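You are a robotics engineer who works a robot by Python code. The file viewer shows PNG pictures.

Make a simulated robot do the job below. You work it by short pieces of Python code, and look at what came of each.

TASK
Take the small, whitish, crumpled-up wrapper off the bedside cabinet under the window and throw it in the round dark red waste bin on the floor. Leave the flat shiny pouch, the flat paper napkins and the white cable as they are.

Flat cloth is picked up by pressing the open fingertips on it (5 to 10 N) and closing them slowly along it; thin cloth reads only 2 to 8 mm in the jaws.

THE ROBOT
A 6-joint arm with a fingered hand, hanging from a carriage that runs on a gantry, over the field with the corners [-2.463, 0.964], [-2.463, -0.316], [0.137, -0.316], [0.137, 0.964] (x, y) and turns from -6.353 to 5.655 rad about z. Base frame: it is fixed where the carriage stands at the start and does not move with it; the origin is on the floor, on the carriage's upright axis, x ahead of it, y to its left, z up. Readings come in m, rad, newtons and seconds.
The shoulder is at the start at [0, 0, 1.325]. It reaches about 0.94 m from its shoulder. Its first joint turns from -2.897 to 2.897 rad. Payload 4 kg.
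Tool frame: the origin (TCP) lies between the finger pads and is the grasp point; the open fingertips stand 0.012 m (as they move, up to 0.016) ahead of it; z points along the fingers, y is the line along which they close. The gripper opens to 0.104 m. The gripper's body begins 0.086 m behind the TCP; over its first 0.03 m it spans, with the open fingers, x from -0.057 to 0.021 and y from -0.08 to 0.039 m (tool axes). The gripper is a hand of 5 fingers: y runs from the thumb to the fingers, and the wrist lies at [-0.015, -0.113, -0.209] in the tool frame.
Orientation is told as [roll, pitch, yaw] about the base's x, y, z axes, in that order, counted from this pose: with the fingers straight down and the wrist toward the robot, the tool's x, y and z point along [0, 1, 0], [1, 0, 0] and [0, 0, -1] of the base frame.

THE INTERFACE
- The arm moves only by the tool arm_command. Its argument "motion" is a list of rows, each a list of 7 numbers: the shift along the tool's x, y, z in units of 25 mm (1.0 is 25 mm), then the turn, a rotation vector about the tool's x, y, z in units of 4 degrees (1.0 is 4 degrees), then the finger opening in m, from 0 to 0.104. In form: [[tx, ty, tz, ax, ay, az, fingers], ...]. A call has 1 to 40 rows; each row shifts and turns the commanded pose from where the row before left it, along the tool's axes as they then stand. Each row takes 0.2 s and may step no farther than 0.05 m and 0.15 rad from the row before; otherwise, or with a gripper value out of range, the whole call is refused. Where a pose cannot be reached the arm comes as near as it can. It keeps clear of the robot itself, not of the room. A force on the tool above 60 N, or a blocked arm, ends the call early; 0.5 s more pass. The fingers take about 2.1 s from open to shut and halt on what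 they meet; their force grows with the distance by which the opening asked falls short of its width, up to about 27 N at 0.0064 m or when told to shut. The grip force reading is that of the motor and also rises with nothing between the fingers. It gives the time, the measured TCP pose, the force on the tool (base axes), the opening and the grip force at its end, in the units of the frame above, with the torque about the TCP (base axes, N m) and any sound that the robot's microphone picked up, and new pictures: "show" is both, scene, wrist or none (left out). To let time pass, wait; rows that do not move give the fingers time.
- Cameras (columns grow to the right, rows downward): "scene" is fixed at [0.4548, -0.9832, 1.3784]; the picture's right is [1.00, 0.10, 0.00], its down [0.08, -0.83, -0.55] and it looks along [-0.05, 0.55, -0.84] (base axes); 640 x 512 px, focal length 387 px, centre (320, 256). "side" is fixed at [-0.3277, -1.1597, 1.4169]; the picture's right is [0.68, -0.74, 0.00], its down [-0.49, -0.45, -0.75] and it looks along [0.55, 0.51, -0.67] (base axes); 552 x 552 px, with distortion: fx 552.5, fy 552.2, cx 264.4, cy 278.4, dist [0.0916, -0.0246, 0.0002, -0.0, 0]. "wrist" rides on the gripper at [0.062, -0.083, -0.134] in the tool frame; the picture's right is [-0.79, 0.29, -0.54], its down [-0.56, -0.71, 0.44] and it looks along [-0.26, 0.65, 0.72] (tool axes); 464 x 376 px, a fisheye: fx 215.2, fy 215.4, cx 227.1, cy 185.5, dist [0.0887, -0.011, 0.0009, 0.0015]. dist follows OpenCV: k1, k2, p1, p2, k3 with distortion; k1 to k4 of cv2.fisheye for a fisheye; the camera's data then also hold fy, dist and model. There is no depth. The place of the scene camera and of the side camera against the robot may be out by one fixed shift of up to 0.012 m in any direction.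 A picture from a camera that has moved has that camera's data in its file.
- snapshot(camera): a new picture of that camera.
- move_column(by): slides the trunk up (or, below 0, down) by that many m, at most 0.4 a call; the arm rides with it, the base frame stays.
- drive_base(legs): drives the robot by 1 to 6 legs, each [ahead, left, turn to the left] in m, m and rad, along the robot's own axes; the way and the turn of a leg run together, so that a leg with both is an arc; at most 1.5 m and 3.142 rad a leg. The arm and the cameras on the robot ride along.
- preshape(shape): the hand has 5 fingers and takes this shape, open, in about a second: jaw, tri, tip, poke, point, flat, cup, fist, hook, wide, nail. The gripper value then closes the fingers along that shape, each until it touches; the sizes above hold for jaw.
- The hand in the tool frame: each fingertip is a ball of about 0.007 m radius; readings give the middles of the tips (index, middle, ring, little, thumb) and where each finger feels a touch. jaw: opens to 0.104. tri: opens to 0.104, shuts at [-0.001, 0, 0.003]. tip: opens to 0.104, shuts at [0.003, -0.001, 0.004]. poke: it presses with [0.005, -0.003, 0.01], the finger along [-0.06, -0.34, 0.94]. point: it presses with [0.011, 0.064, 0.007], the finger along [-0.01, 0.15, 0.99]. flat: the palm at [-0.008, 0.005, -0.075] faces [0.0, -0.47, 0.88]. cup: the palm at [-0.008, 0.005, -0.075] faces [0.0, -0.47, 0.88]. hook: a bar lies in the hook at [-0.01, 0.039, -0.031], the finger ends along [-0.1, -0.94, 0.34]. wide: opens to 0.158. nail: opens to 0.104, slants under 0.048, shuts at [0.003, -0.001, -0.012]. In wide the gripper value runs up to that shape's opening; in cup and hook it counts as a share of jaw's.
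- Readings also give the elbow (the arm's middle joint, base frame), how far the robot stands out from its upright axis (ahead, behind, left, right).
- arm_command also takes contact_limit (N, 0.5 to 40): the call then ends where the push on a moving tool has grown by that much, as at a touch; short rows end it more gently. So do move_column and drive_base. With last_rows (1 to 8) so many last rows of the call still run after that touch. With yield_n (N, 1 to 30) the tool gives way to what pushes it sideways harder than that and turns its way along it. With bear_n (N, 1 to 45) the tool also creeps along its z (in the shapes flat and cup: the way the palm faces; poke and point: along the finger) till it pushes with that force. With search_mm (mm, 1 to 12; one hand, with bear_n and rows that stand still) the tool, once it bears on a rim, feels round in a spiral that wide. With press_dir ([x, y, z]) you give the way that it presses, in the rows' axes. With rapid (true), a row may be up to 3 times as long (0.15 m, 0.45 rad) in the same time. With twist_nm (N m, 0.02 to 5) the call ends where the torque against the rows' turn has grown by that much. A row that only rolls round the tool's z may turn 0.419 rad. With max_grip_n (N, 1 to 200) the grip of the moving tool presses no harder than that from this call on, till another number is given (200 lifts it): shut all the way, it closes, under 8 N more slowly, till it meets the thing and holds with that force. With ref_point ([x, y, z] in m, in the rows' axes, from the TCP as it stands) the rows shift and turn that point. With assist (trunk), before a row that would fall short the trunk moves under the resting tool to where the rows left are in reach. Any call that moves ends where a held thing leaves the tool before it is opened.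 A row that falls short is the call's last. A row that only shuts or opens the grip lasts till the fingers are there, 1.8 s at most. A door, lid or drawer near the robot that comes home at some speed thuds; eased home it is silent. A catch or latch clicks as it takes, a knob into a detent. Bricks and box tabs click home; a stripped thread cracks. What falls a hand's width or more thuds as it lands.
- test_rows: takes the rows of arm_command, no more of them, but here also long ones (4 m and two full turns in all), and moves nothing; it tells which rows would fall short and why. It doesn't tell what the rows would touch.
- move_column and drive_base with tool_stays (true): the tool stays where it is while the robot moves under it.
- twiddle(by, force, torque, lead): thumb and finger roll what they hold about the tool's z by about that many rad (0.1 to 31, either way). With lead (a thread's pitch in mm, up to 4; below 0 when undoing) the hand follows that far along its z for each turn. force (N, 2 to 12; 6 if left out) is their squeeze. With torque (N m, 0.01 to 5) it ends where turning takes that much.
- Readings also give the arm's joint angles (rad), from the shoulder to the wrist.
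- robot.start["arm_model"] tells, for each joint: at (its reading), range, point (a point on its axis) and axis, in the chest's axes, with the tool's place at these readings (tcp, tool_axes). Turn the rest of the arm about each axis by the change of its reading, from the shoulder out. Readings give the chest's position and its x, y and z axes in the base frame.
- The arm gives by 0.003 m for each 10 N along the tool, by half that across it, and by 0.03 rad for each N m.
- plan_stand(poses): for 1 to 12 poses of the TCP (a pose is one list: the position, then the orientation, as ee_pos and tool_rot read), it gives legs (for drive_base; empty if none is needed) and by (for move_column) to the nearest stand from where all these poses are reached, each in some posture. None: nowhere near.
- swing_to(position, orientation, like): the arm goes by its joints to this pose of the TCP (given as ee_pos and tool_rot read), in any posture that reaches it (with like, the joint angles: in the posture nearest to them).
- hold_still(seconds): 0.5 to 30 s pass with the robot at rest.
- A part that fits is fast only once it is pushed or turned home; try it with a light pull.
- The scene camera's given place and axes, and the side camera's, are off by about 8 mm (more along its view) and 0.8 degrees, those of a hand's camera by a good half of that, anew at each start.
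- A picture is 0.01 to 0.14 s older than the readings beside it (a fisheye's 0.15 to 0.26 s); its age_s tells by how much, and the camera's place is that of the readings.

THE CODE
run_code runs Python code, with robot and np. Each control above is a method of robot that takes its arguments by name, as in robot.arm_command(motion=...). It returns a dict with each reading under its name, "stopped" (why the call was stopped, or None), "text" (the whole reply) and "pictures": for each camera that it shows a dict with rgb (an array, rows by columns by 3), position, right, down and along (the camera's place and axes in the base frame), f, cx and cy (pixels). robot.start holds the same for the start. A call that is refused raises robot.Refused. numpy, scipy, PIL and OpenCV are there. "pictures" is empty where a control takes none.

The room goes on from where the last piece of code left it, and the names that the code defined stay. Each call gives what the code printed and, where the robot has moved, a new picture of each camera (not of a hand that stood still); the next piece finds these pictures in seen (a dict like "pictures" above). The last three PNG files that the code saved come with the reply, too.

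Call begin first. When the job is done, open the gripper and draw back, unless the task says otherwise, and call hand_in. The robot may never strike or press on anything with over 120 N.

Request:
begin()

```text
The code runs in /workdir/runs/start0.
time_s: 0.0
ee_pos: [0.3378, -0.165, 0.7438]
tool_rot: [0.001, 0.0, -0.001]
force: [0.1, -0.9, 0.2]
torque: [-0.01, 0.01, 0.0]
width: 0.1036
finger_force: 0.1
shape: jaw
fingertips: [[0.0115, 0.0579, 0.003], [-0.0104, 0.0589, 0.0044], [-0.0309, 0.0594, 0.0001], [-0.0555, 0.0545, -0.0185], [-0.0001, -0.0584, 0.0019]]
joint angles: [0.922, -0.112, 0.0, 1.838, -1.11, -1.007, 0.23]
elbow: [-0.0036, 0.0018, 0.9465]
trunk travel left (down, up): [-0.275, 0.323]
robot x, y, heading: [0.0027, -0.0025, 0.003]
stands out: [0.413, 0.099, 0.099, 0.243]
chest position: [0.0001, -0.0008, 1.3248]
chest axes: [[1.0, 0.0, 0.0], [0.0, 1.0, 0.0], [0.0, 0.0, 1.0]]
at 0 s; pictures: scene, wrist, side
```

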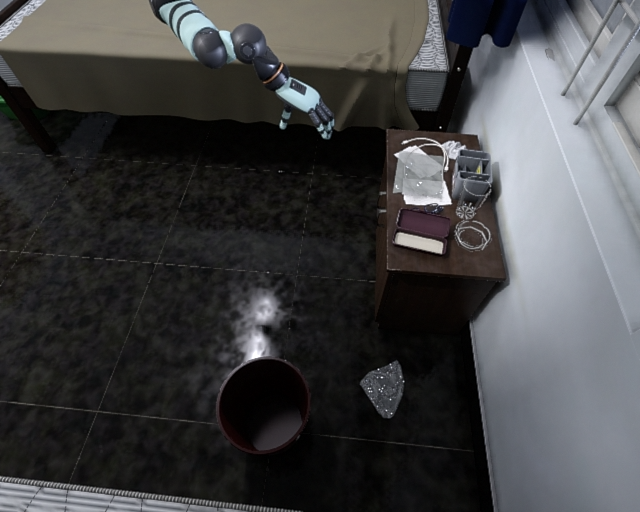

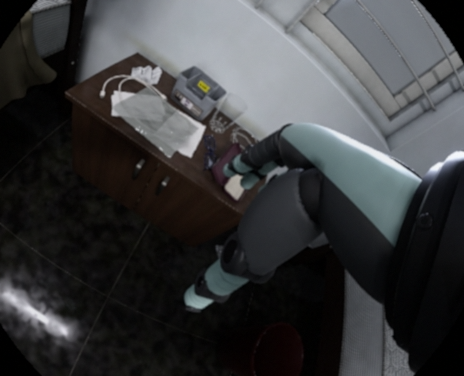

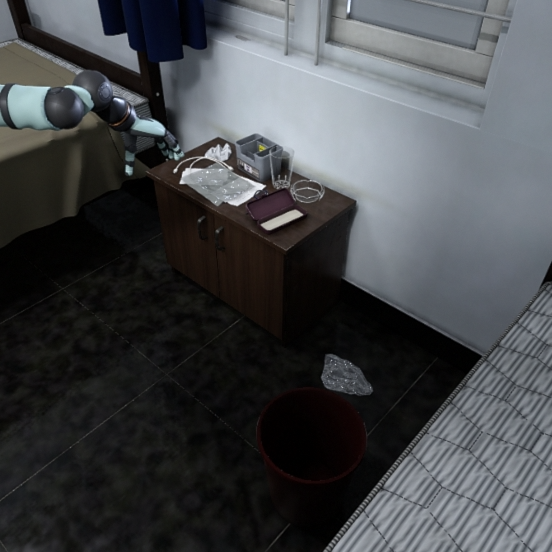

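```python
import numpy as np, cv2
from PIL import Image
S=robot.start
print(S.keys())
for k,p in S['pictures'].items():
    print(k,{a:(b if a!='rgb' else b.shape) for a,b in p.items()})
print(S['arm_model'])
def crop(p,box,name,s=6):
    im=Image.fromarray(p['rgb']).crop(box)
    im=im.resize((im.width*s,im.height*s),Image.BICUBIC); im.save(name)
P=S['pictures']
crop(P['scene'],(370,110,520,290),'a.png',6)
crop(P['side'],(135,115,365,265),'b.png',5)
crop(P['wrist'],(55,35,275,215),'c.png',5)
```

```text
dict_keys(['stopped', 'text', 'time_s', 'ee_pos', 'tool_rot', 'force', 'torque', 'width', 'finger_force', 'shape', 'fingertips', 'joint angles', 'elbow', 'trunk travel left (down, up)', 'robot x, y, heading', 'stands out', 'chest position', 'chest axes', 'pictures', 'arm_model'])
scene {'position': array([ 0.4548, -0.9832,  1.3784]), 'right': array([0.9951, 0.0988, 0.    ]), 'down': array([ 0.0825, -0.8313, -0.5497]), 'along': array([-0.0543,  0.547 , -0.8353]), 'f': 386.7, 'cx': 320.0, 'cy': 256.0, 'age_s': 0.056, 'rgb': (512, 640, 3)}
wrist {'position': array([ 0.2546, -0.1039,  0.8766]), 'right': array([ 0.2868, -0.7894,  0.5428]), 'down': array([-0.7068, -0.5568, -0.4364]), 'along': array([ 0.6467, -0.2585, -0.7176]), 'f': 215.2, 'cx': 227.1, 'cy': 185.5, 'fy': 215.4, 'dist': array([ 0.0887, -0.011 ,  0.0009,  0.0015]), 'model': 'fisheye', 'age_s': 0.247, 'rgb': (376, 464, 3)}
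side {'position': array([-0.3277, -1.1597,  1.4169]), 'right': array([ 0.6769, -0.7361,  0.    ]), 'down': array([-0.4897, -0.4503, -0.7466]), 'along': array([ 0.5495,  0.5053, -0.6653]), 'f': 552.5, 'cx': 264.4, 'cy': 278.4, 'fy': 552.2, 'dist': array([ 0.0916, -0.0246,  0.0002, -0.    ,  0.    ]), 'model': 'radial', 'age_s': 0.08, 'rgb': (552, 552, 3)}
{'at': [0.92101, -0.11222, 0.0, 1.83696, -1.11055, -1.00688, 0.23003], 'range': [[-2.86234, 2.86234], [-1.15192, 2.16421], [0.0, 0.0], [0.03491, 2.56563], [-1.46608, 1.46608], [-2.00713, 2.00713], [-3.00197, 3.00197]], 'point': [[0.0, 0.0, 0.1028], [0.0, 0.0, 0.0], [-0.0076, 0.0101, -0.112], [-0.0029, 0.0038, -0.3777], [0.1476, -0.1943, -0.3771], [0.2241, -0.1792, -0.3717], [0.2662, -0.1792, -0.4277]], 'axis': [[0.0, 0.0, -1.0], [-0.7962, -0.605, 0.0], [0.0, 0.0, 0.0], [-0.7962, -0.605, 0.0], [0.0928, -0.1221, -0.9882], [0.182, -0.9736, 0.1374], [0.6017, -0.0002, -0.7988]], 'slides': [False, False, False, False, False, False, False], 'tcp': [0.3375, -0.1643, -0.581], 'tool_axes': [[0.0002, 1.0, -0.0002], [1.0, -0.0002, -0.0002], [-0.0002, -0.0002, -1.0]]}
at 0 s; pictures: a.png, b.png, c.png
```

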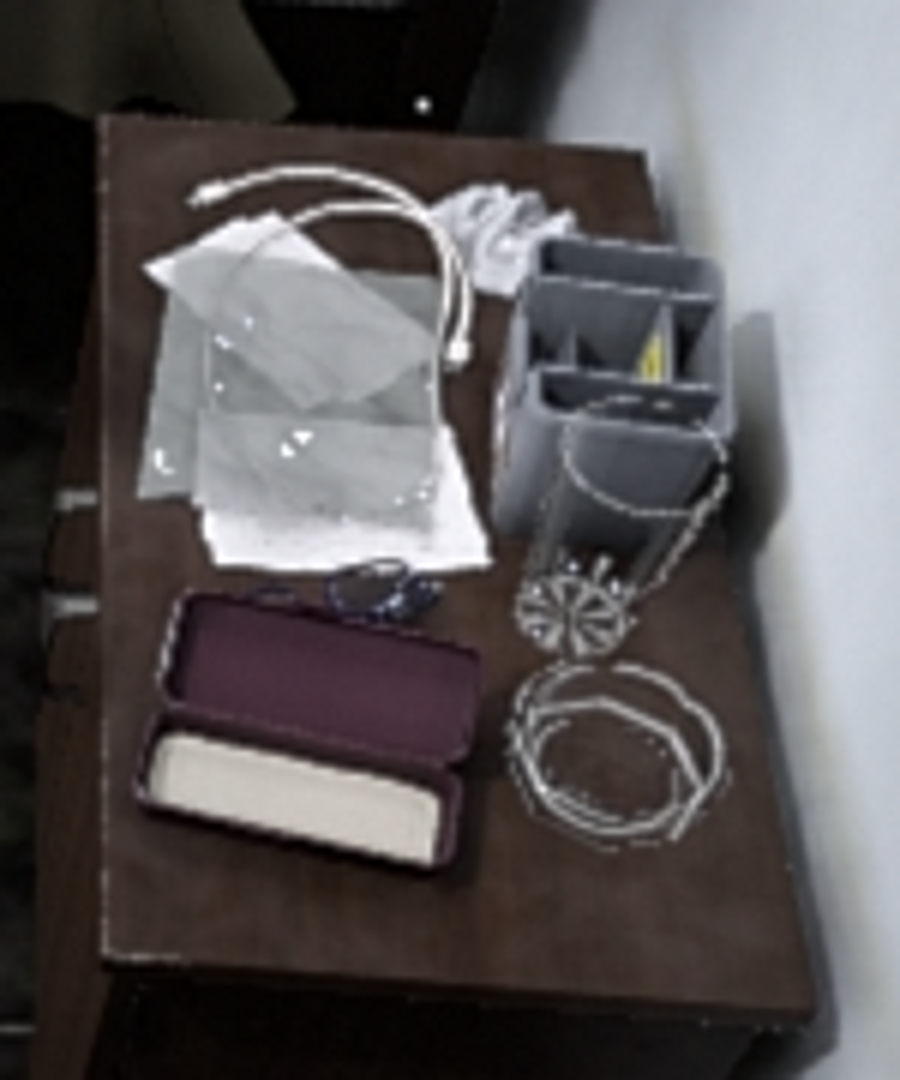

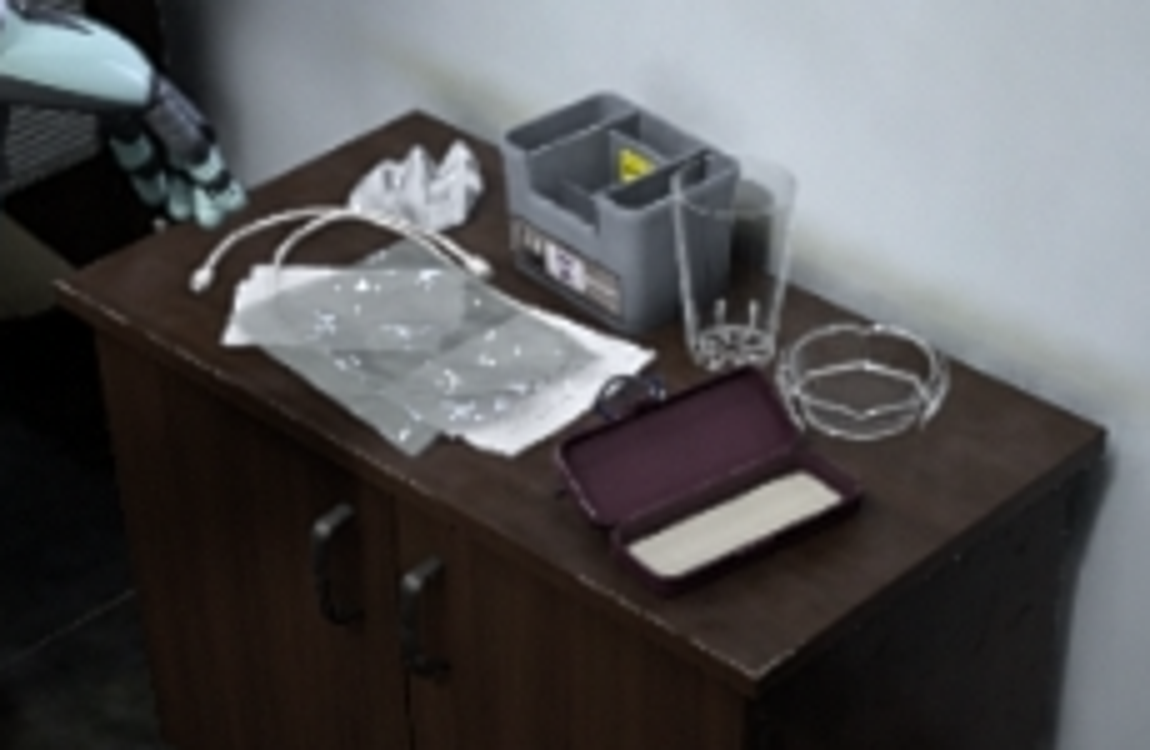

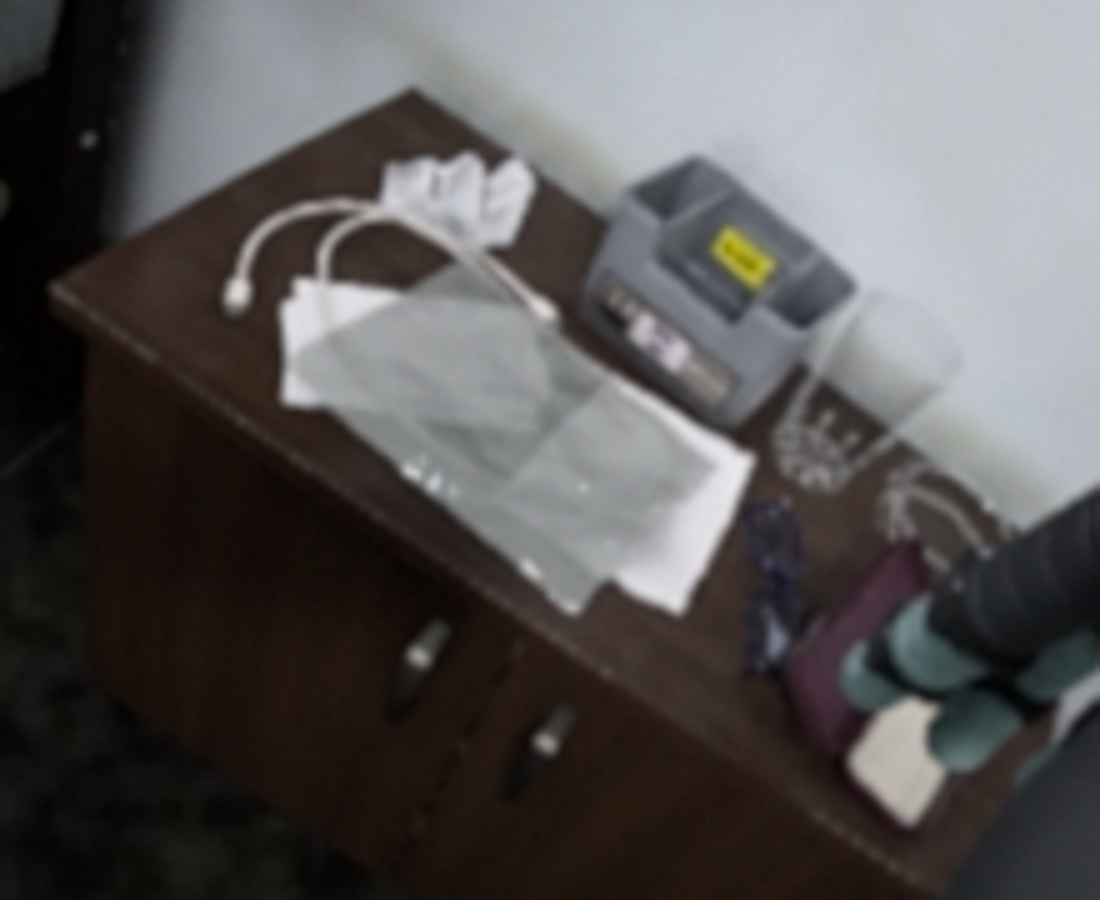

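```python
from scipy.spatial.transform import Rotation as Rot
def ray(p,u,v):
    fy=p.get('fy',p['f'])
    K=np.array([[p['f'],0,p['cx']],[0,fy,p['cy']],[0,0,1.]])
    pt=np.array([[[u,v]]],float)
    m=p.get('model')
    if m=='fisheye':
        xd=(u-p['cx'])/p['f']; yd=(v-p['cy'])/fy; rd=np.hypot(xd,yd); k=p['dist']; th=rd
        for _ in range(30): th=rd/(1+k[0]*th**2+k[1]*th**4+k[2]*th**6+k[3]*th**8)
        c=np.array([np.sin(th)*xd/max(rd,1e-9),np.sin(th)*yd/max(rd,1e-9),np.cos(th)])
    elif m=='radial':
        x,y=cv2.undistortPoints(pt,K,np.array(p['dist']))[0,0]; c=np.array([x,y,1])
    else: c=np.array([(u-p['cx'])/p['f'],(v-p['cy'])/fy,1])
    d=c[0]*p['right']+c[1]*p['down']+c[2]*p['along']
    return np.array(p['position']),d/np.linalg.norm(d)
def proj(p,X):
    X=np.atleast_2d(X)-p['position']
    c=np.stack([X@p['right'],X@p['down'],X@p['along']],1)
    fy=p.get('fy',p['f']); m=p.get('model')
    if m=='fisheye':
        r=np.hypot(c[:,0],c[:,1]); th=np.arctan2(r,c[:,2]); k=p['dist']
        rd=th*(1+k[0]*th**2+k[1]*th**4+k[2]*th**6+k[3]*th**8)
        x=c[:,0]/r*rd; y=c[:,1]/r*rd
    else:
        x=c[:,0]/c[:,2]; y=c[:,1]/c[:,2]
        if m=='radial':
            k=p['dist']; r2=x*x+y*y; g=1+k[0]*r2+k[1]*r2*r2+k[4]*r2**3
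            x,y=x*g+2*k[2]*x*y+k[3]*(r2+2*x*x), y*g+k[2]*(r2+2*y*y)+2*k[3]*x*y
    return np.stack([x*p['f']+p['cx'],y*fy+p['cy']],1)
def tri(*obs):
    A=np.zeros((3,3));b=np.zeros(3);rs=[ray(*o) for o in obs]
    for o,d in rs:
        M=np.eye(3)-np.outer(d,d);A+=M;b+=M@o
    X=np.linalg.solve(A,b)
    return X.round(4),[round(float(np.linalg.norm(np.cross(X-o,d))),4) for o,d in rs]
def onz(p,u,v,z):
    o,d=ray(p,u,v); return (o+d*(z-o[2])/d[2]).round(4)
sc=lambda x,y:(P['scene'],370+x/6-.5,110+y/6-.5)
sd=lambda x,y:(P['side'],135+x/5-.5,115+y/5-.5)
wr=lambda x,y:(P['wrist'],55+x/5-.5,35+y/5-.5)
print('far front',tri(sc(102,116),sd(55,283),wr(50,287)))
print('far back',tri(sc(645,152),sd(417,110),wr(412,90)))
print('near front',tri(sc(105,957),sd(755,678)))
print('near back',tri(sc(815,1012),sd(1105,430)))
print('wrapper',tri(sc(500,235),sd(420,190),wr(460,200)))
print('plug1',tri(sc(207,192),sd(201,280),wr(237,293)))
print('plug2',tri(sc(459,350),sd(480,266),wr(543,308)))
print('org far front top',tri(sc(535,243),sd(503,138),wr(632,190)))
print('org far back top',tri(sc(718,258),sd(605,92),wr(697,157)))
print('org near back top',tri(sc(728,425),sd(738,160),wr(856,285)))
print('bin',tri((P['scene'],263.5,404),(P['side'],311.5,436)))
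```

```text
far front (array([0.5872, 0.2269, 0.4464]), [0.0115, 0.0108, 0.0092])
far back (array([0.9242, 0.2348, 0.4384]), [0.0118, 0.0138, 0.0082])
near front (array([ 0.5839, -0.4041,  0.4636]), [0.004, 0.004])
near back (array([ 0.9023, -0.4076,  0.4711]), [0.0029, 0.0029])
wrapper (array([0.8212, 0.1244, 0.4582]), [0.0111, 0.0133, 0.0082])
plug1 (array([0.6515, 0.1558, 0.4507]), [0.0112, 0.0109, 0.0087])
plug2 (array([0.7937, 0.0374, 0.4466]), [0.0106, 0.0119, 0.0072])
org far front top (array([0.809 , 0.0254, 0.5394]), [0.0127, 0.0112, 0.0081])
org far back top (array([0.9048, 0.0243, 0.5345]), [0.0096, 0.0121, 0.006])
org near back top (array([ 0.8898, -0.1071,  0.5388]), [0.0084, 0.012, 0.0058])
bin (array([ 0.2779, -0.7552,  0.2833]), [0.0034, 0.0034])
at 0 s; pictures: none, as the robot has not moved
```

```python
R0=np.array([[0,1,0],[1,0,0],[0,0,-1.]]).T
def Rof(rpy): return Rot.from_euler('xyz',rpy).as_matrix()@R0
def rpyof(R): return Rot.from_matrix(R@R0.T).as_euler('xyz')
crop(P['scene'],(400,0,640,200),'a.png',4)
crop(P['side'],(60,0,330,200),'b.png',4)
g=np.clip((P['scene']['rgb']/255.)**0.5*255,0,255).astype('uint8'); Image.fromarray(g).resize((1280,1024),Image.BICUBIC).save('c.png')
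print('curtain',tri((P['scene'],505,46),(P['side'],205,48)),tri((P['scene'],470,46),(P['side'],160,62)))
for poses in ([[0.82,0.125,0.47,0,0,0],[0.82,0.125,0.65,0,0,0],[0.68,0.12,0.68,0,0,0]],[[0.28,-0.755,0.40,0,0,-1.2]],[[0.28,-0.755,0.40,0,0,0]]):
    print(robot.plan_stand(poses=poses))
```

```text
curtain (array([0.8823, 0.2062, 0.7737]), [0.0052, 0.0052]) (array([0.8251, 0.3672, 0.6953]), [0.0143, 0.0143])
{'stopped': None, 'text': 'legs: None\nby: None', 'legs': None, 'by': None, 'pictures': {}}
{'stopped': None, 'text': 'legs: [[0.1372, -0.3127, 0.0]]\nby: -0.2', 'legs': [[0.1372, -0.3127, 0.0]], 'by': -0.2, 'pictures': {}}
{'stopped': None, 'text': 'legs: None\nby: None', 'legs': None, 'by': None, 'pictures': {}}
at 0 s; pictures: scene, wrist, side, a.png, b.png, c.png
```

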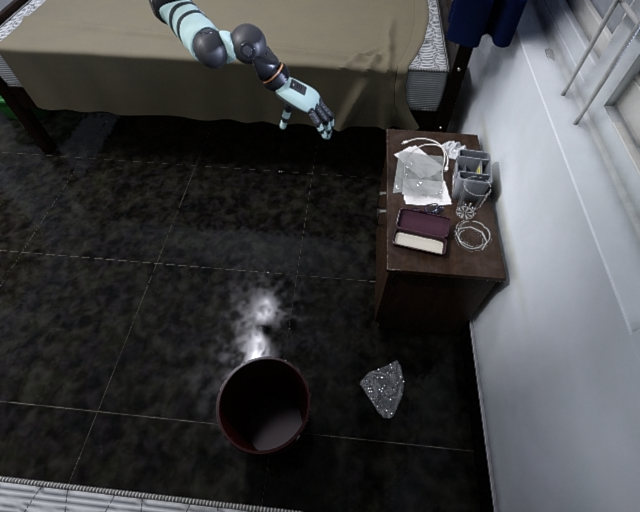

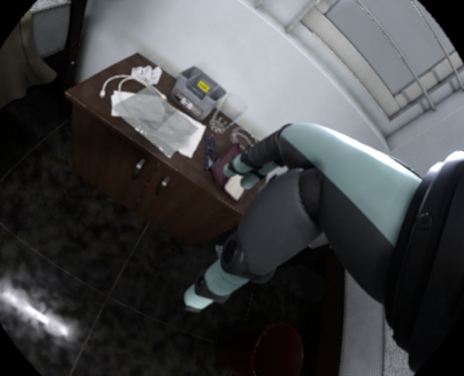

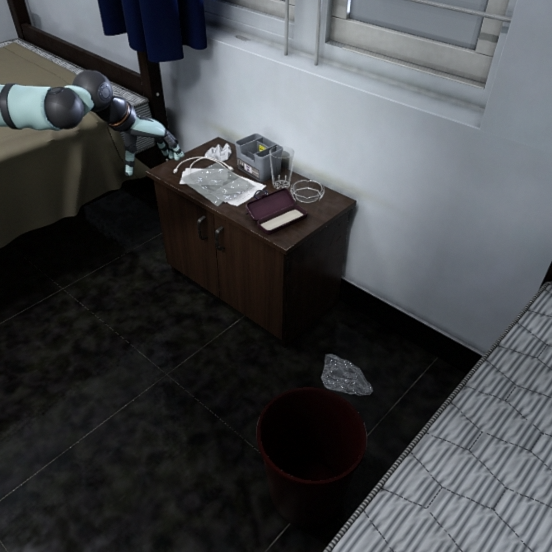

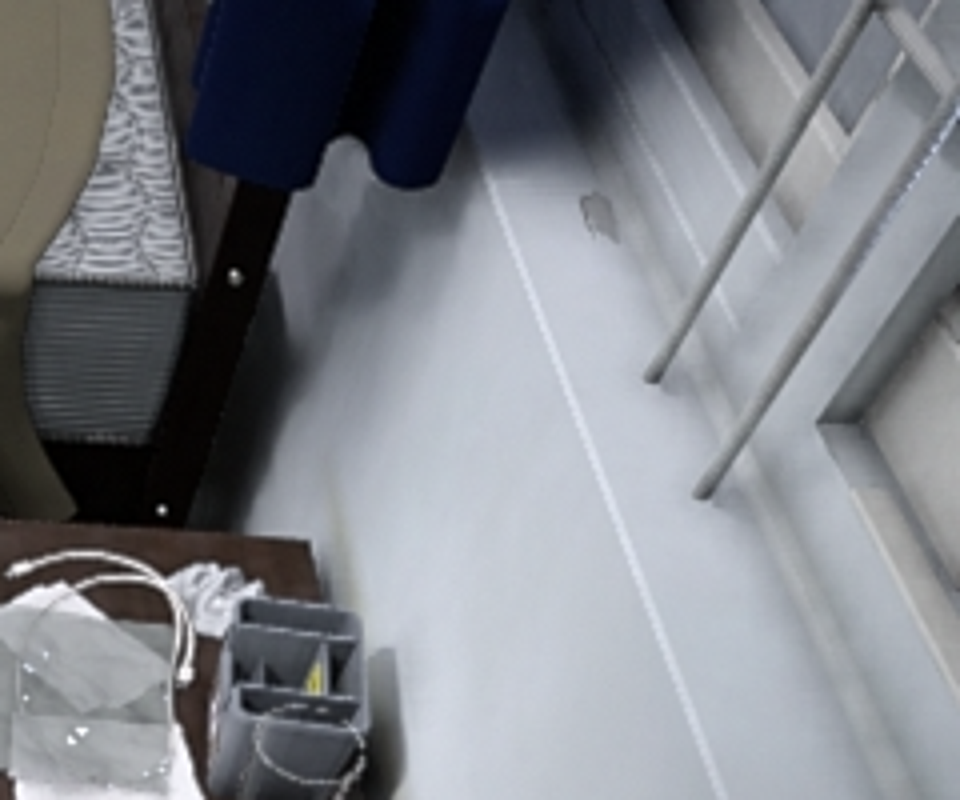

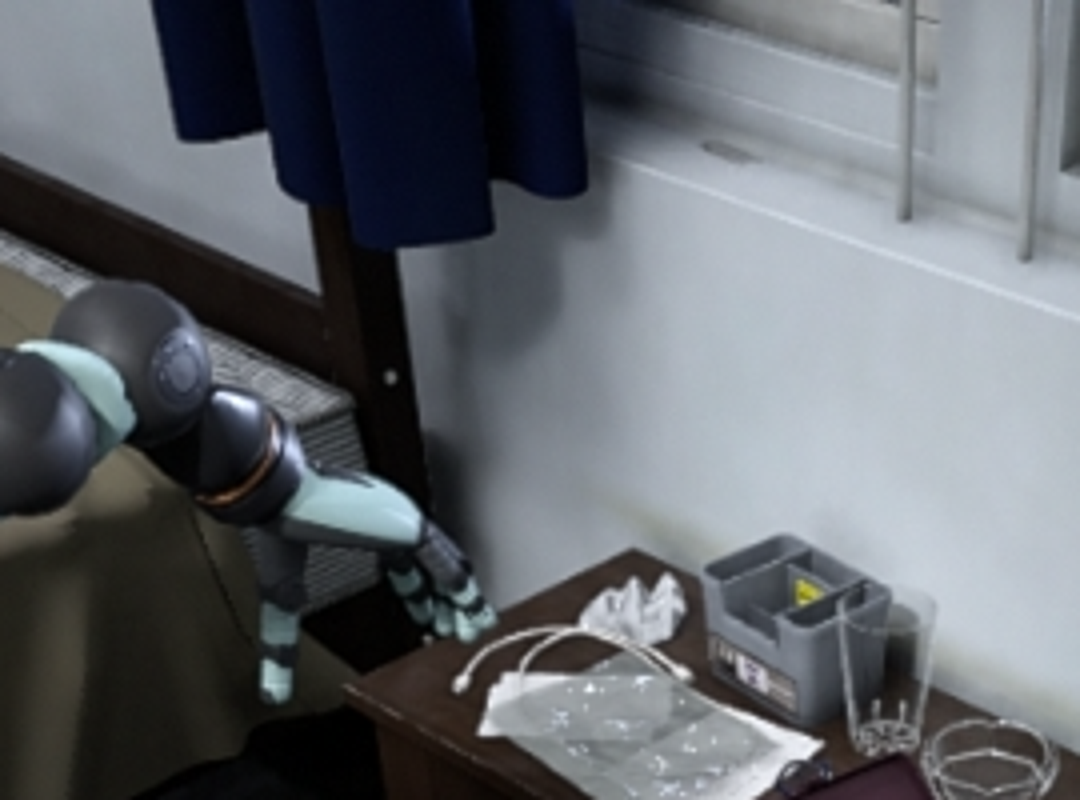

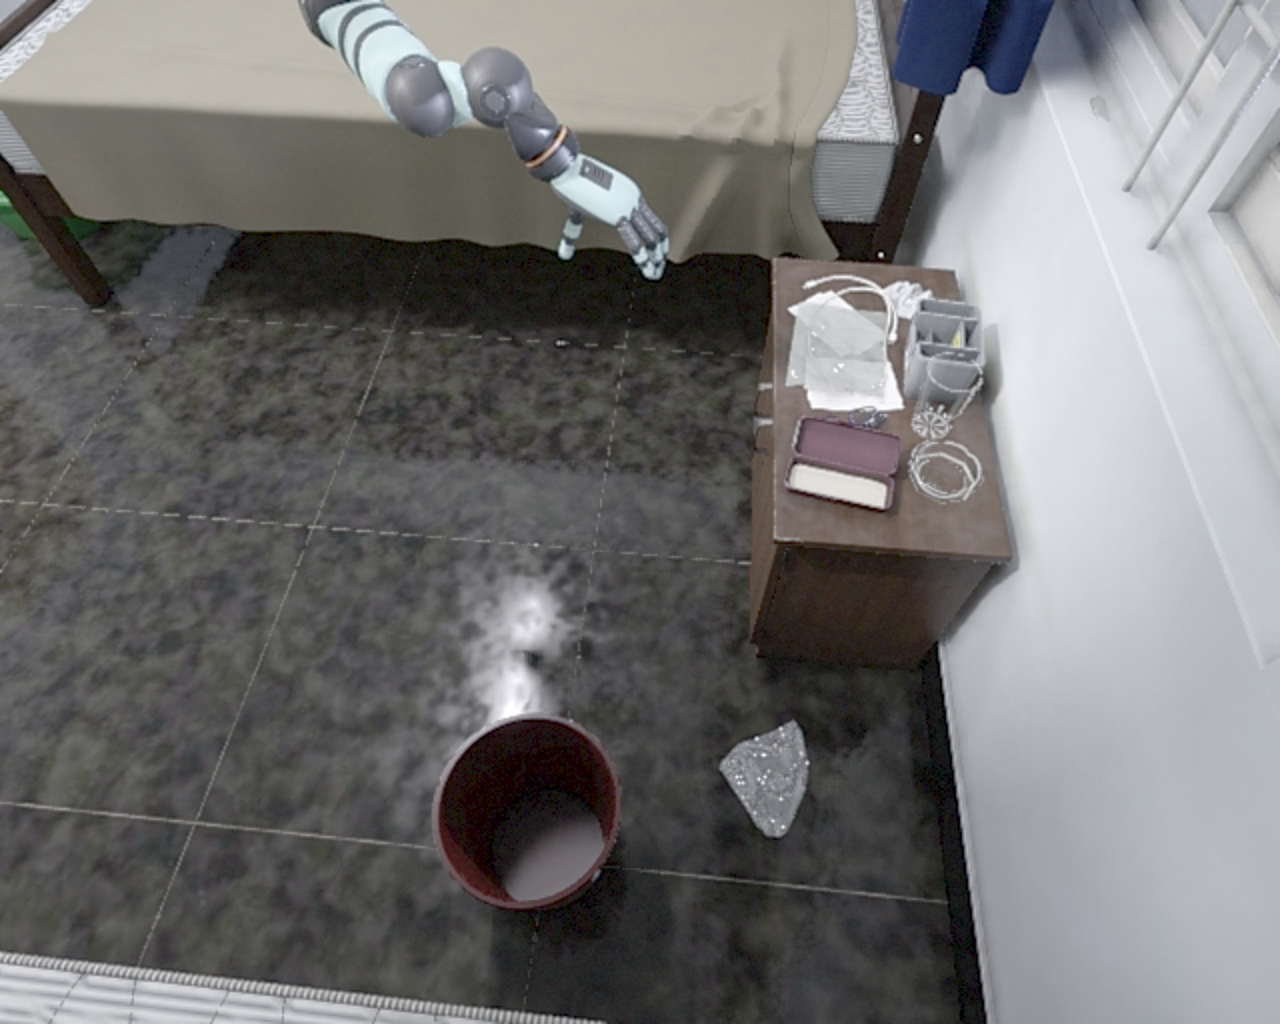

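```python
from scipy.optimize import least_squares
AM=S['arm_model']; q0=np.array(AM['at']); rng=np.array(AM['range']); pts=np.array(AM['point']); axs=np.array(AM['axis'])
T0=np.array(AM['tool_axes']).T; tcp0=np.array(AM['tcp'])
def fk(q,full=False):
    R=np.eye(3);t=np.zeros(3);J=[]
    for i in range(7):
        J.append(R@pts[i]+t)
        if np.linalg.norm(axs[i])<.5: continue
        Ri=Rot.from_rotvec(axs[i]/np.linalg.norm(axs[i])*(q[i]-q0[i])).as_matrix()
        t=t+R@(pts[i]-Ri@pts[i]); R=R@Ri
    return (R@tcp0+t,R@T0,np.array(J)) if full else (R@tcp0+t,R@T0)
idx=[0,1,3,4,5,6]
def ik(p,R,chest,head=0,seeds=None):
    H=Rot.from_euler('z',head).as_matrix()
    pl=H.T@(np.array(p)-chest); Rl=H.T@R
    def f(x):
        q=np.zeros(7);q[idx]=x;a,b=fk(q)
        return np.r_[a-pl,0.2*Rot.from_matrix(b@Rl.T).as_rotvec()]
    out=[]
    for s in (seeds if seeds is not None else [q0]):
        r=least_squares(f,np.clip(np.array(s)[idx],rng[idx,0]+1e-3,rng[idx,1]-1e-3),bounds=(rng[idx,0],rng[idx,1]),max_nfev=60)
        q=np.zeros(7);q[idx]=r.x;out.append((np.linalg.norm(r.fun),q))
    return min(out,key=lambda a:a[0])
import time
t=time.time()
for cy in (0.0,0.12,0.25):
  for yaw in (-0.4,0,0.4):
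    for pit in (0,-0.15,-0.3,-0.45):
        e,q=ik([0.82,0.125,0.47],Rof([0,pit,yaw]),np.array([0.137,cy,1.055]))
        print(cy,yaw,pit,round(e,4),q.round(2))
print(time.time()-t)
for pit in (-0.1,-0.2,-0.3,-0.4):
    print(pit,robot.plan_stand(poses=[[0.82,0.125,0.47,0,pit,0],[0.80,0.125,0.6,0,pit,0]])['text'])
```

```text
0.0 -0.4 0 0.0049 [-0.32  0.92  0.    0.19  0.47 -0.53  0.36]
0.0 -0.4 -0.15 0.0003 [-0.37  0.88  0.    0.19  0.56 -0.37  0.37]
0.0 -0.4 -0.3 0.0009 [-0.41  0.83  0.    0.2   0.64 -0.21  0.39]
0.0 -0.4 -0.45 0.0066 [-0.44  0.77  0.    0.22  0.71 -0.06  0.43]
0.0 0 0 0.0 [-0.21  0.73  0.    0.59  0.16 -0.67  0.07]
0.0 0 -0.15 0.0 [-0.23  0.6   0.    0.75  0.19 -0.56  0.06]
0.0 0 -0.3 0.0 [-0.24  0.52  0.    0.82  0.21 -0.4   0.06]
0.0 0 -0.45 0.0 [-0.26  0.47  0.    0.81  0.23 -0.19  0.07]
0.0 0.4 0 0.0 [-0.08  0.8   0.    0.44 -0.23 -0.6  -0.12]
0.0 0.4 -0.15 0.0 [-0.06  0.66  0.    0.65 -0.28 -0.52 -0.1 ]
0.0 0.4 -0.3 0.0 [-0.04  0.57  0.    0.72 -0.31 -0.36 -0.1 ]
0.0 0.4 -0.45 0.0 [-0.02  0.53  0.    0.71 -0.34 -0.16 -0.12]
0.12 -0.4 0 0.0 [-0.11  0.71  0.    0.6   0.4  -0.7   0.16]
0.12 -0.4 -0.15 0.0 [-0.15  0.61  0.    0.72  0.46 -0.57  0.14]
0.12 -0.4 -0.3 0.0 [-0.18  0.55  0.    0.76  0.51 -0.4   0.16]
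0.12 -0.4 -0.45 0.0 [-0.21  0.52  0.    0.72  0.55 -0.19  0.19]
0.12 0 0 0.0 [ 0.02  0.66  0.    0.71 -0.02 -0.72 -0.01]
0.12 0 -0.15 0.0 [ 0.02  0.55  0.    0.85 -0.02 -0.6  -0.  ]
0.12 0 -0.3 0.0 [ 0.02  0.47  0.    0.91 -0.02 -0.43 -0.  ]
0.12 0 -0.45 0.0 [ 0.02  0.41  0.    0.91 -0.02 -0.22 -0.01]
0.12 0.4 0 0.0 [ 0.14  0.83  0.    0.38 -0.38 -0.6  -0.22]
0.12 0.4 -0.15 0.0 [ 0.18  0.69  0.    0.57 -0.46 -0.51 -0.19]
0.12 0.4 -0.3 0.0 [ 0.21  0.63  0.    0.62 -0.52 -0.35 -0.2 ]
0.12 0.4 -0.45 0.0 [ 0.24  0.61  0.    0.56 -0.57 -0.14 -0.24]
0.25 -0.4 0 0.0 [ 0.14  0.73  0.    0.57  0.2  -0.67  0.09]
0.25 -0.4 -0.15 0.0 [ 0.12  0.61  0.    0.74  0.24 -0.56  0.07]
0.25 -0.4 -0.3 0.0 [ 0.1   0.53  0.    0.8   0.26 -0.39  0.08]
0.25 -0.4 -0.45 0.0 [ 0.08  0.48  0.    0.79  0.29 -0.19  0.09]
0.25 0 0 0.0 [ 0.27  0.78  0.    0.48 -0.2  -0.62 -0.1 ]
0.25 0 -0.15 0.0 [ 0.29  0.64  0.    0.68 -0.24 -0.53 -0.08]
0.25 0 -0.3 0.0 [ 0.3   0.56  0.    0.75 -0.26 -0.37 -0.08]
0.25 0 -0.45 0.0 [ 0.32  0.51  0.    0.74 -0.29 -0.17 -0.1 ]
0.25 0.4 0 0.017 [ 0.35  0.92  0.    0.19 -0.45 -0.51 -0.39]
0.25 0.4 -0.15 0.013 [ 0.39  0.88  0.    0.19 -0.54 -0.37 -0.39]
0.25 0.4 -0.3 0.0136 [ 0.43  0.84  0.    0.2  -0.62 -0.22 -0.41]
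0.25 0.4 -0.45 0.0187 [ 0.46  0.79  0.    0.21 -0.68 -0.07 -0.43]
1.785689353942871
-0.1 legs: None
by: None
-0.2 legs: None
by: None
-0.3 legs: None
by: None
-0.4 legs: None
by: None
at 0 s; pictures: scene, wrist, side
```

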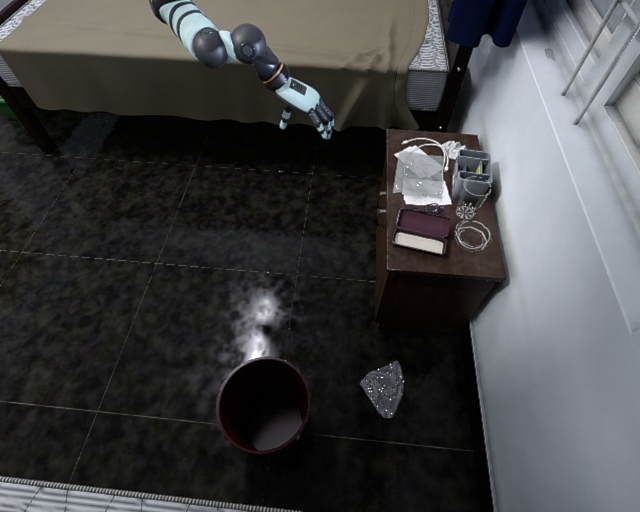

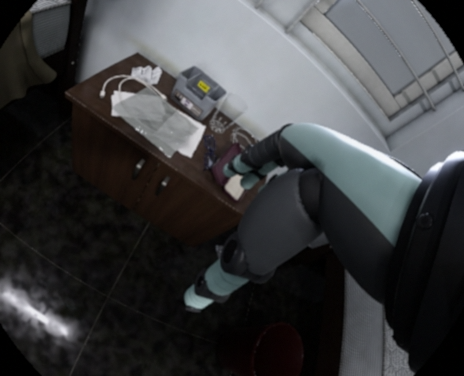

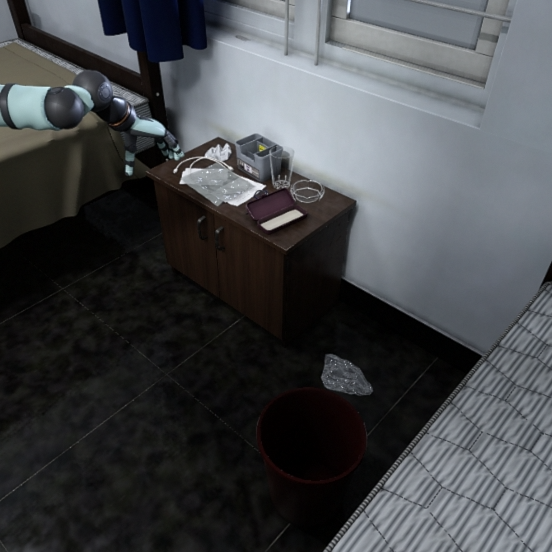

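```python
last=S
def show(r):
    global last
    last=r
    print({k:r.get(k) for k in ('stopped','ee_pos','tool_rot','force','width','finger_force','joint angles','robot x, y, heading','chest position','trunk travel left (down, up)')})
    return r
def rows_to(p,rpy,w,step=0.02,astep=0.08,frm=None):
    a=np.array((frm or last)['ee_pos'],float);Ra=Rof((frm or last)['tool_rot'])
    p=np.array(p,float);Rb=Rof(rpy)
    rv=Rot.from_matrix(Ra.T@Rb).as_rotvec()
    n=int(max(1,np.ceil(np.linalg.norm(p-a)/step),np.ceil(np.linalg.norm(rv)/astep)))
    rows=[];R=Ra
    for i in range(n):
        rows.append([float(v) for v in np.r_[R.T@(p-a)/n/0.025,rv/n/np.radians(4),w]])
        R=R@Rot.from_rotvec(rv/n).as_matrix()
    return rows
def go(p,rpy,w,step=0.02,astep=0.08,**k):
    return show(robot.arm_command(motion=rows_to(p,rpy,w,step,astep),**k))
show(robot.drive_base(legs=[[0.134,0.12,0]]))
print(robot.test_rows(motion=rows_to([0.58,0.10,0.72],[0,0,0],0.104))['text'])
```

```text
{'stopped': None, 'ee_pos': [0.4709, -0.0418, 0.7429], 'tool_rot': [0.001, 0.0, -0.002], 'force': [-0.8, -0.5, 0.4], 'width': 0.1038, 'finger_force': 0.0, 'joint angles': [0.922, -0.112, 0.0, 1.838, -1.11, -1.007, 0.23], 'robot x, y, heading': [0.1369, 0.1236, -0.001], 'chest position': [0.1337, 0.1211, 1.3248], 'trunk travel left (down, up)': [-0.275, 0.323]}
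every row is in reach
fingertips at the last pose, as now bent (base frame): [[0.638, 0.111, 0.718], [0.639, 0.09, 0.717], [0.639, 0.069, 0.721], [0.635, 0.045, 0.739], [0.521, 0.1, 0.719]]
at 2 s; pictures: scene, wrist, side
```

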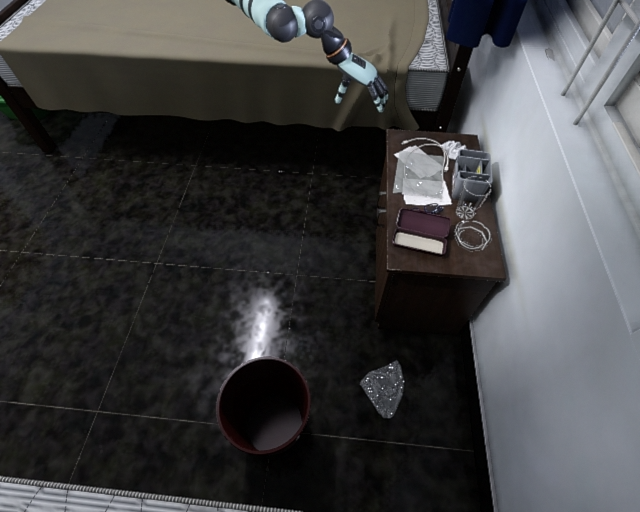

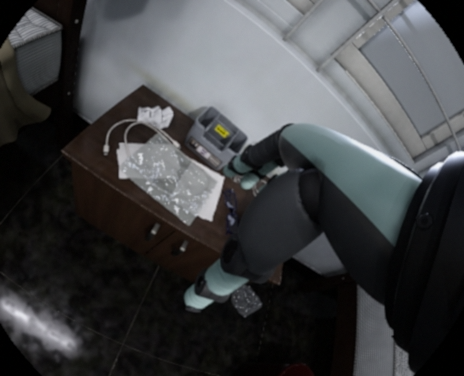

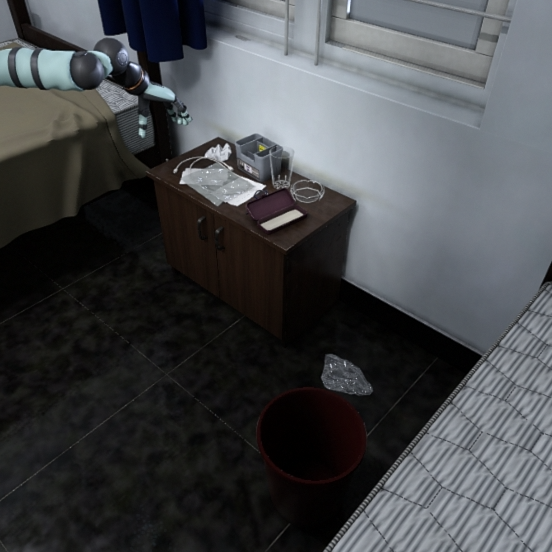

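```python
views=[P['wrist'],seen['wrist']]
go([0.62,0.08,0.76],[0,0,0],0.104)
show(robot.move_column(by=-0.12))
show(robot.move_column(by=-0.15,tool_stays=True))
robot.hold_still(seconds=0.6)
v=robot.snapshot(camera='wrist')['pictures']['wrist'];views.append(v)
Image.fromarray(v['rgb']).resize((464*3,376*3),Image.BICUBIC).save('a.png')
```

```text
{'stopped': None, 'ee_pos': [0.6214, 0.0779, 0.7611], 'tool_rot': [0.001, 0.0, -0.002], 'force': [0.9, -1.0, -0.1], 'width': 0.1038, 'finger_force': 0.0, 'joint angles': [0.215, 0.047, 0.0, 1.7, -0.283, -1.096, 0.08], 'robot x, y, heading': [0.1373, 0.1239, -0.001], 'chest position': [0.134, 0.1214, 1.3248], 'trunk travel left (down, up)': [-0.275, 0.323]}
{'stopped': None, 'ee_pos': [0.6213, 0.0784, 0.6405], 'tool_rot': [0.001, 0.0, -0.002], 'force': [0.2, 0.4, -0.1], 'width': 0.1038, 'finger_force': 0.0, 'joint angles': [0.211, 0.047, 0.0, 1.7, -0.279, -1.094, 0.079], 'robot x, y, heading': [0.1374, 0.1239, -0.001], 'chest position': [0.1339, 0.1231, 1.2044], 'trunk travel left (down, up)': [-0.155, 0.443]}
{'stopped': None, 'ee_pos': [0.6209, 0.0781, 0.6404], 'tool_rot': [0.001, 0.0, -0.002], 'force': [-0.8, 0.1, 0.3], 'width': 0.1038, 'finger_force': 0.0, 'joint angles': [0.344, 0.199, 0.0, 1.894, -1.14, -1.346, 0.852], 'robot x, y, heading': [0.1373, 0.1239, -0.001], 'chest position': [0.1342, 0.1228, 1.1054], 'trunk travel left (down, up)': [-0.054, 0.544]}
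at 10 s; pictures: scene, wrist, side, a.png
```

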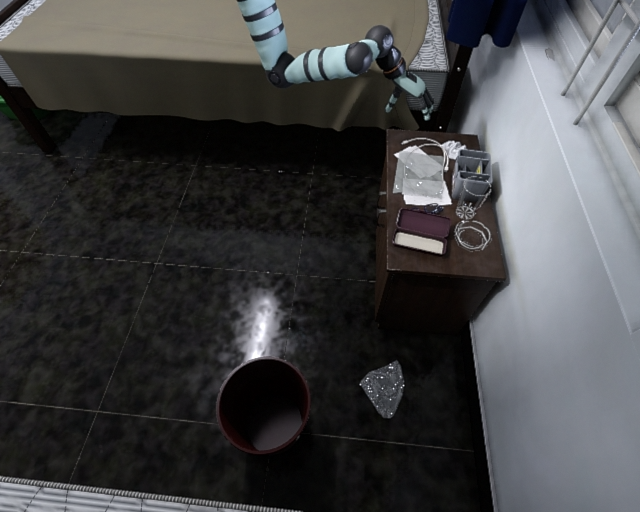

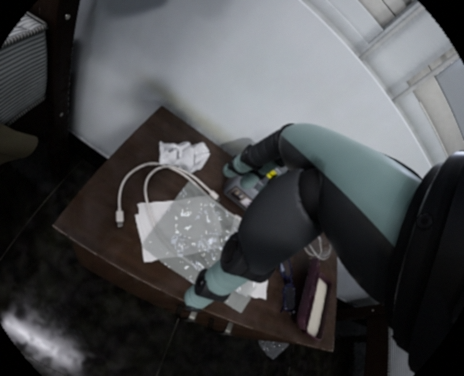

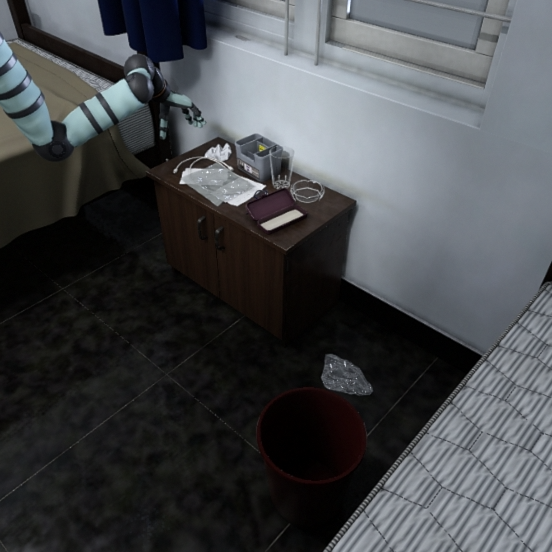

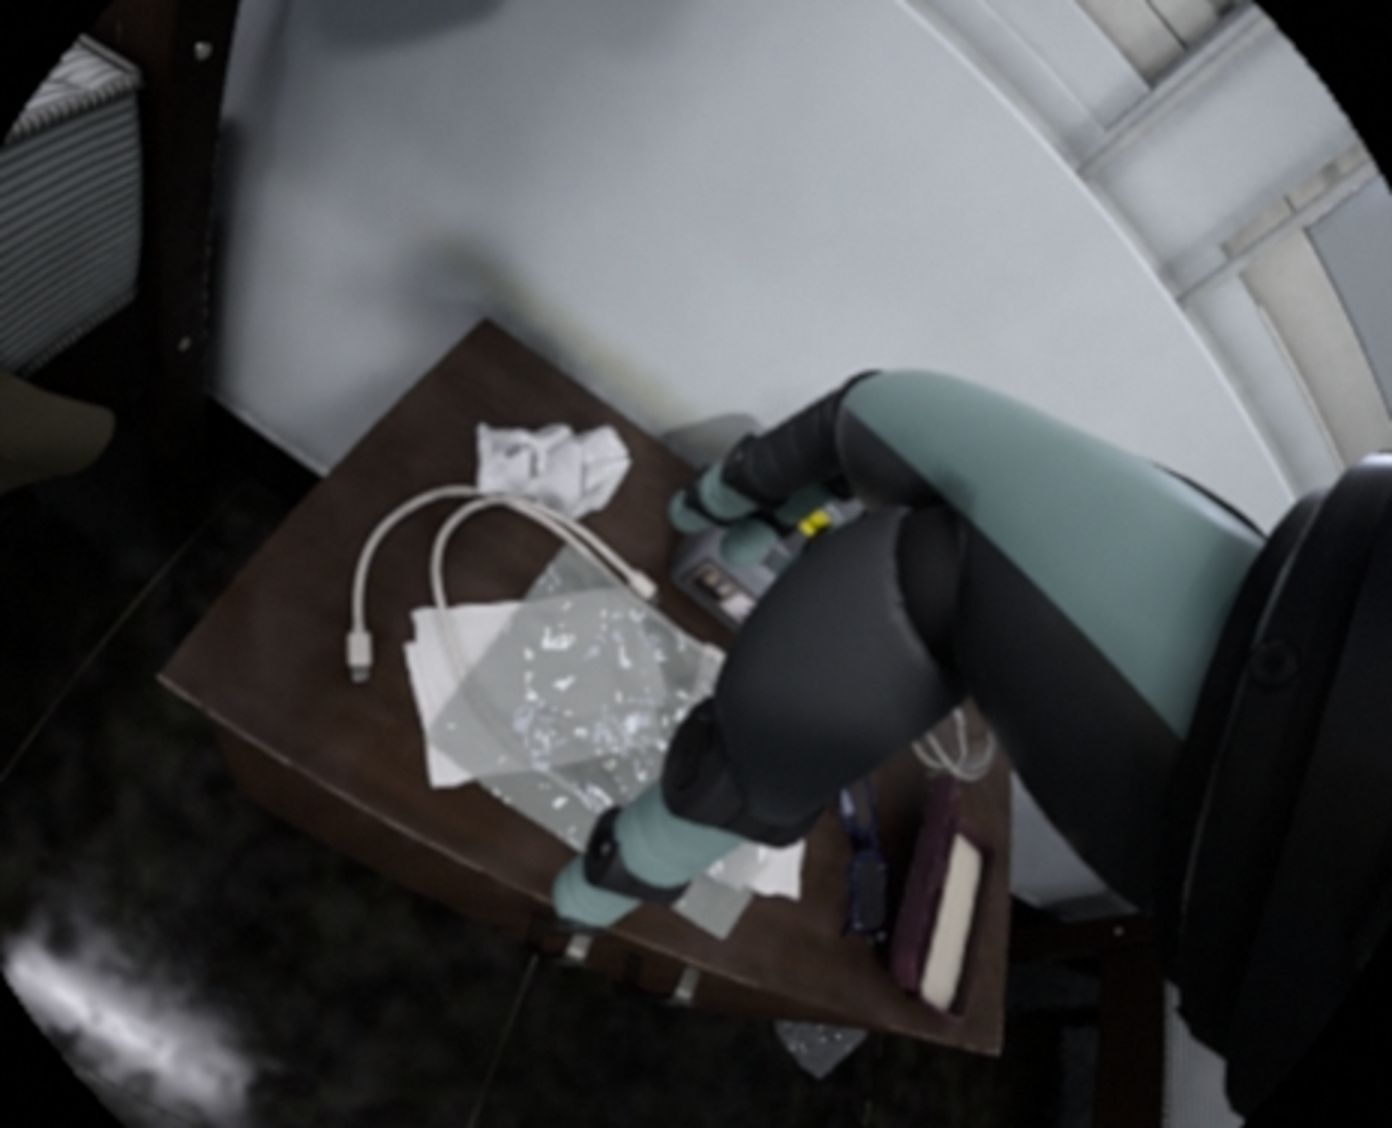

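```python
go([0.72,0.10,0.58],[0,0,0],0.104)
r=show(robot.move_column(by=-0.05,tool_stays=True)); print(r['text'])
robot.hold_still(seconds=0.6)
v=robot.snapshot(camera='wrist')['pictures']['wrist'];views.append(v)
Image.fromarray(v['rgb']).resize((464*3,376*3),Image.BICUBIC).save('a.png')
```

```text
{'stopped': None, 'ee_pos': [0.7185, 0.0988, 0.5805], 'tool_rot': [0.001, 0.002, -0.002], 'force': [0.2, 0.3, -0.2], 'width': 0.1038, 'finger_force': 0.1, 'joint angles': [0.103, 0.307, 0.0, 1.477, -0.148, -1.138, 0.052], 'robot x, y, heading': [0.1374, 0.1239, -0.001], 'chest position': [0.1342, 0.1226, 1.1055], 'trunk travel left (down, up)': [-0.054, 0.544]}
{'stopped': None, 'ee_pos': [0.7184, 0.0985, 0.5807], 'tool_rot': [-0.001, 0.0, -0.002], 'force': [1.2, -0.6, -0.1], 'width': 0.1038, 'finger_force': 0.0, 'joint angles': [0.117, 0.333, 0.0, 1.6, -0.248, -1.283, 0.143], 'robot x, y, heading': [0.1373, 0.1239, -0.001], 'chest position': [0.1352, 0.1229, 1.0543], 'trunk travel left (down, up)': [-0.004, 0.594]}
time_s: 12.7
ee_pos: [0.7184, 0.0985, 0.5807]
tool_rot: [-0.001, 0.0, -0.002]
force: [1.2, -0.6, -0.1]
torque: [-0.01, -0.02, 0.0]
width: 0.1038
finger_force: 0.0
shape: jaw
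fingertips: [[0.0115, 0.0579, 0.003], [-0.0104, 0.0589, 0.0044], [-0.0309, 0.0594, 0.0001], [-0.0555, 0.0545, -0.0185], [-0.0001, -0.0584, 0.0019]]
joint angles: [0.117, 0.333, 0.0, 1.6, -0.248, -1.283, 0.143]
elbow: [0.2908, 0.104, 0.7105]
trunk travel left (down, up): [-0.004, 0.594]
robot x, y, heading: [0.1373, 0.1239, -0.001]
stands out: [0.661, 0.094, 0.094, 0.094]
chest position: [0.1352, 0.1229, 1.0543]
chest axes: [[1.0, -0.0014, 0.0], [0.0014, 1.0, 0.0], [0.0, 0.0, 1.0]]
at 13 s; pictures: scene, wrist, side, a.png
```

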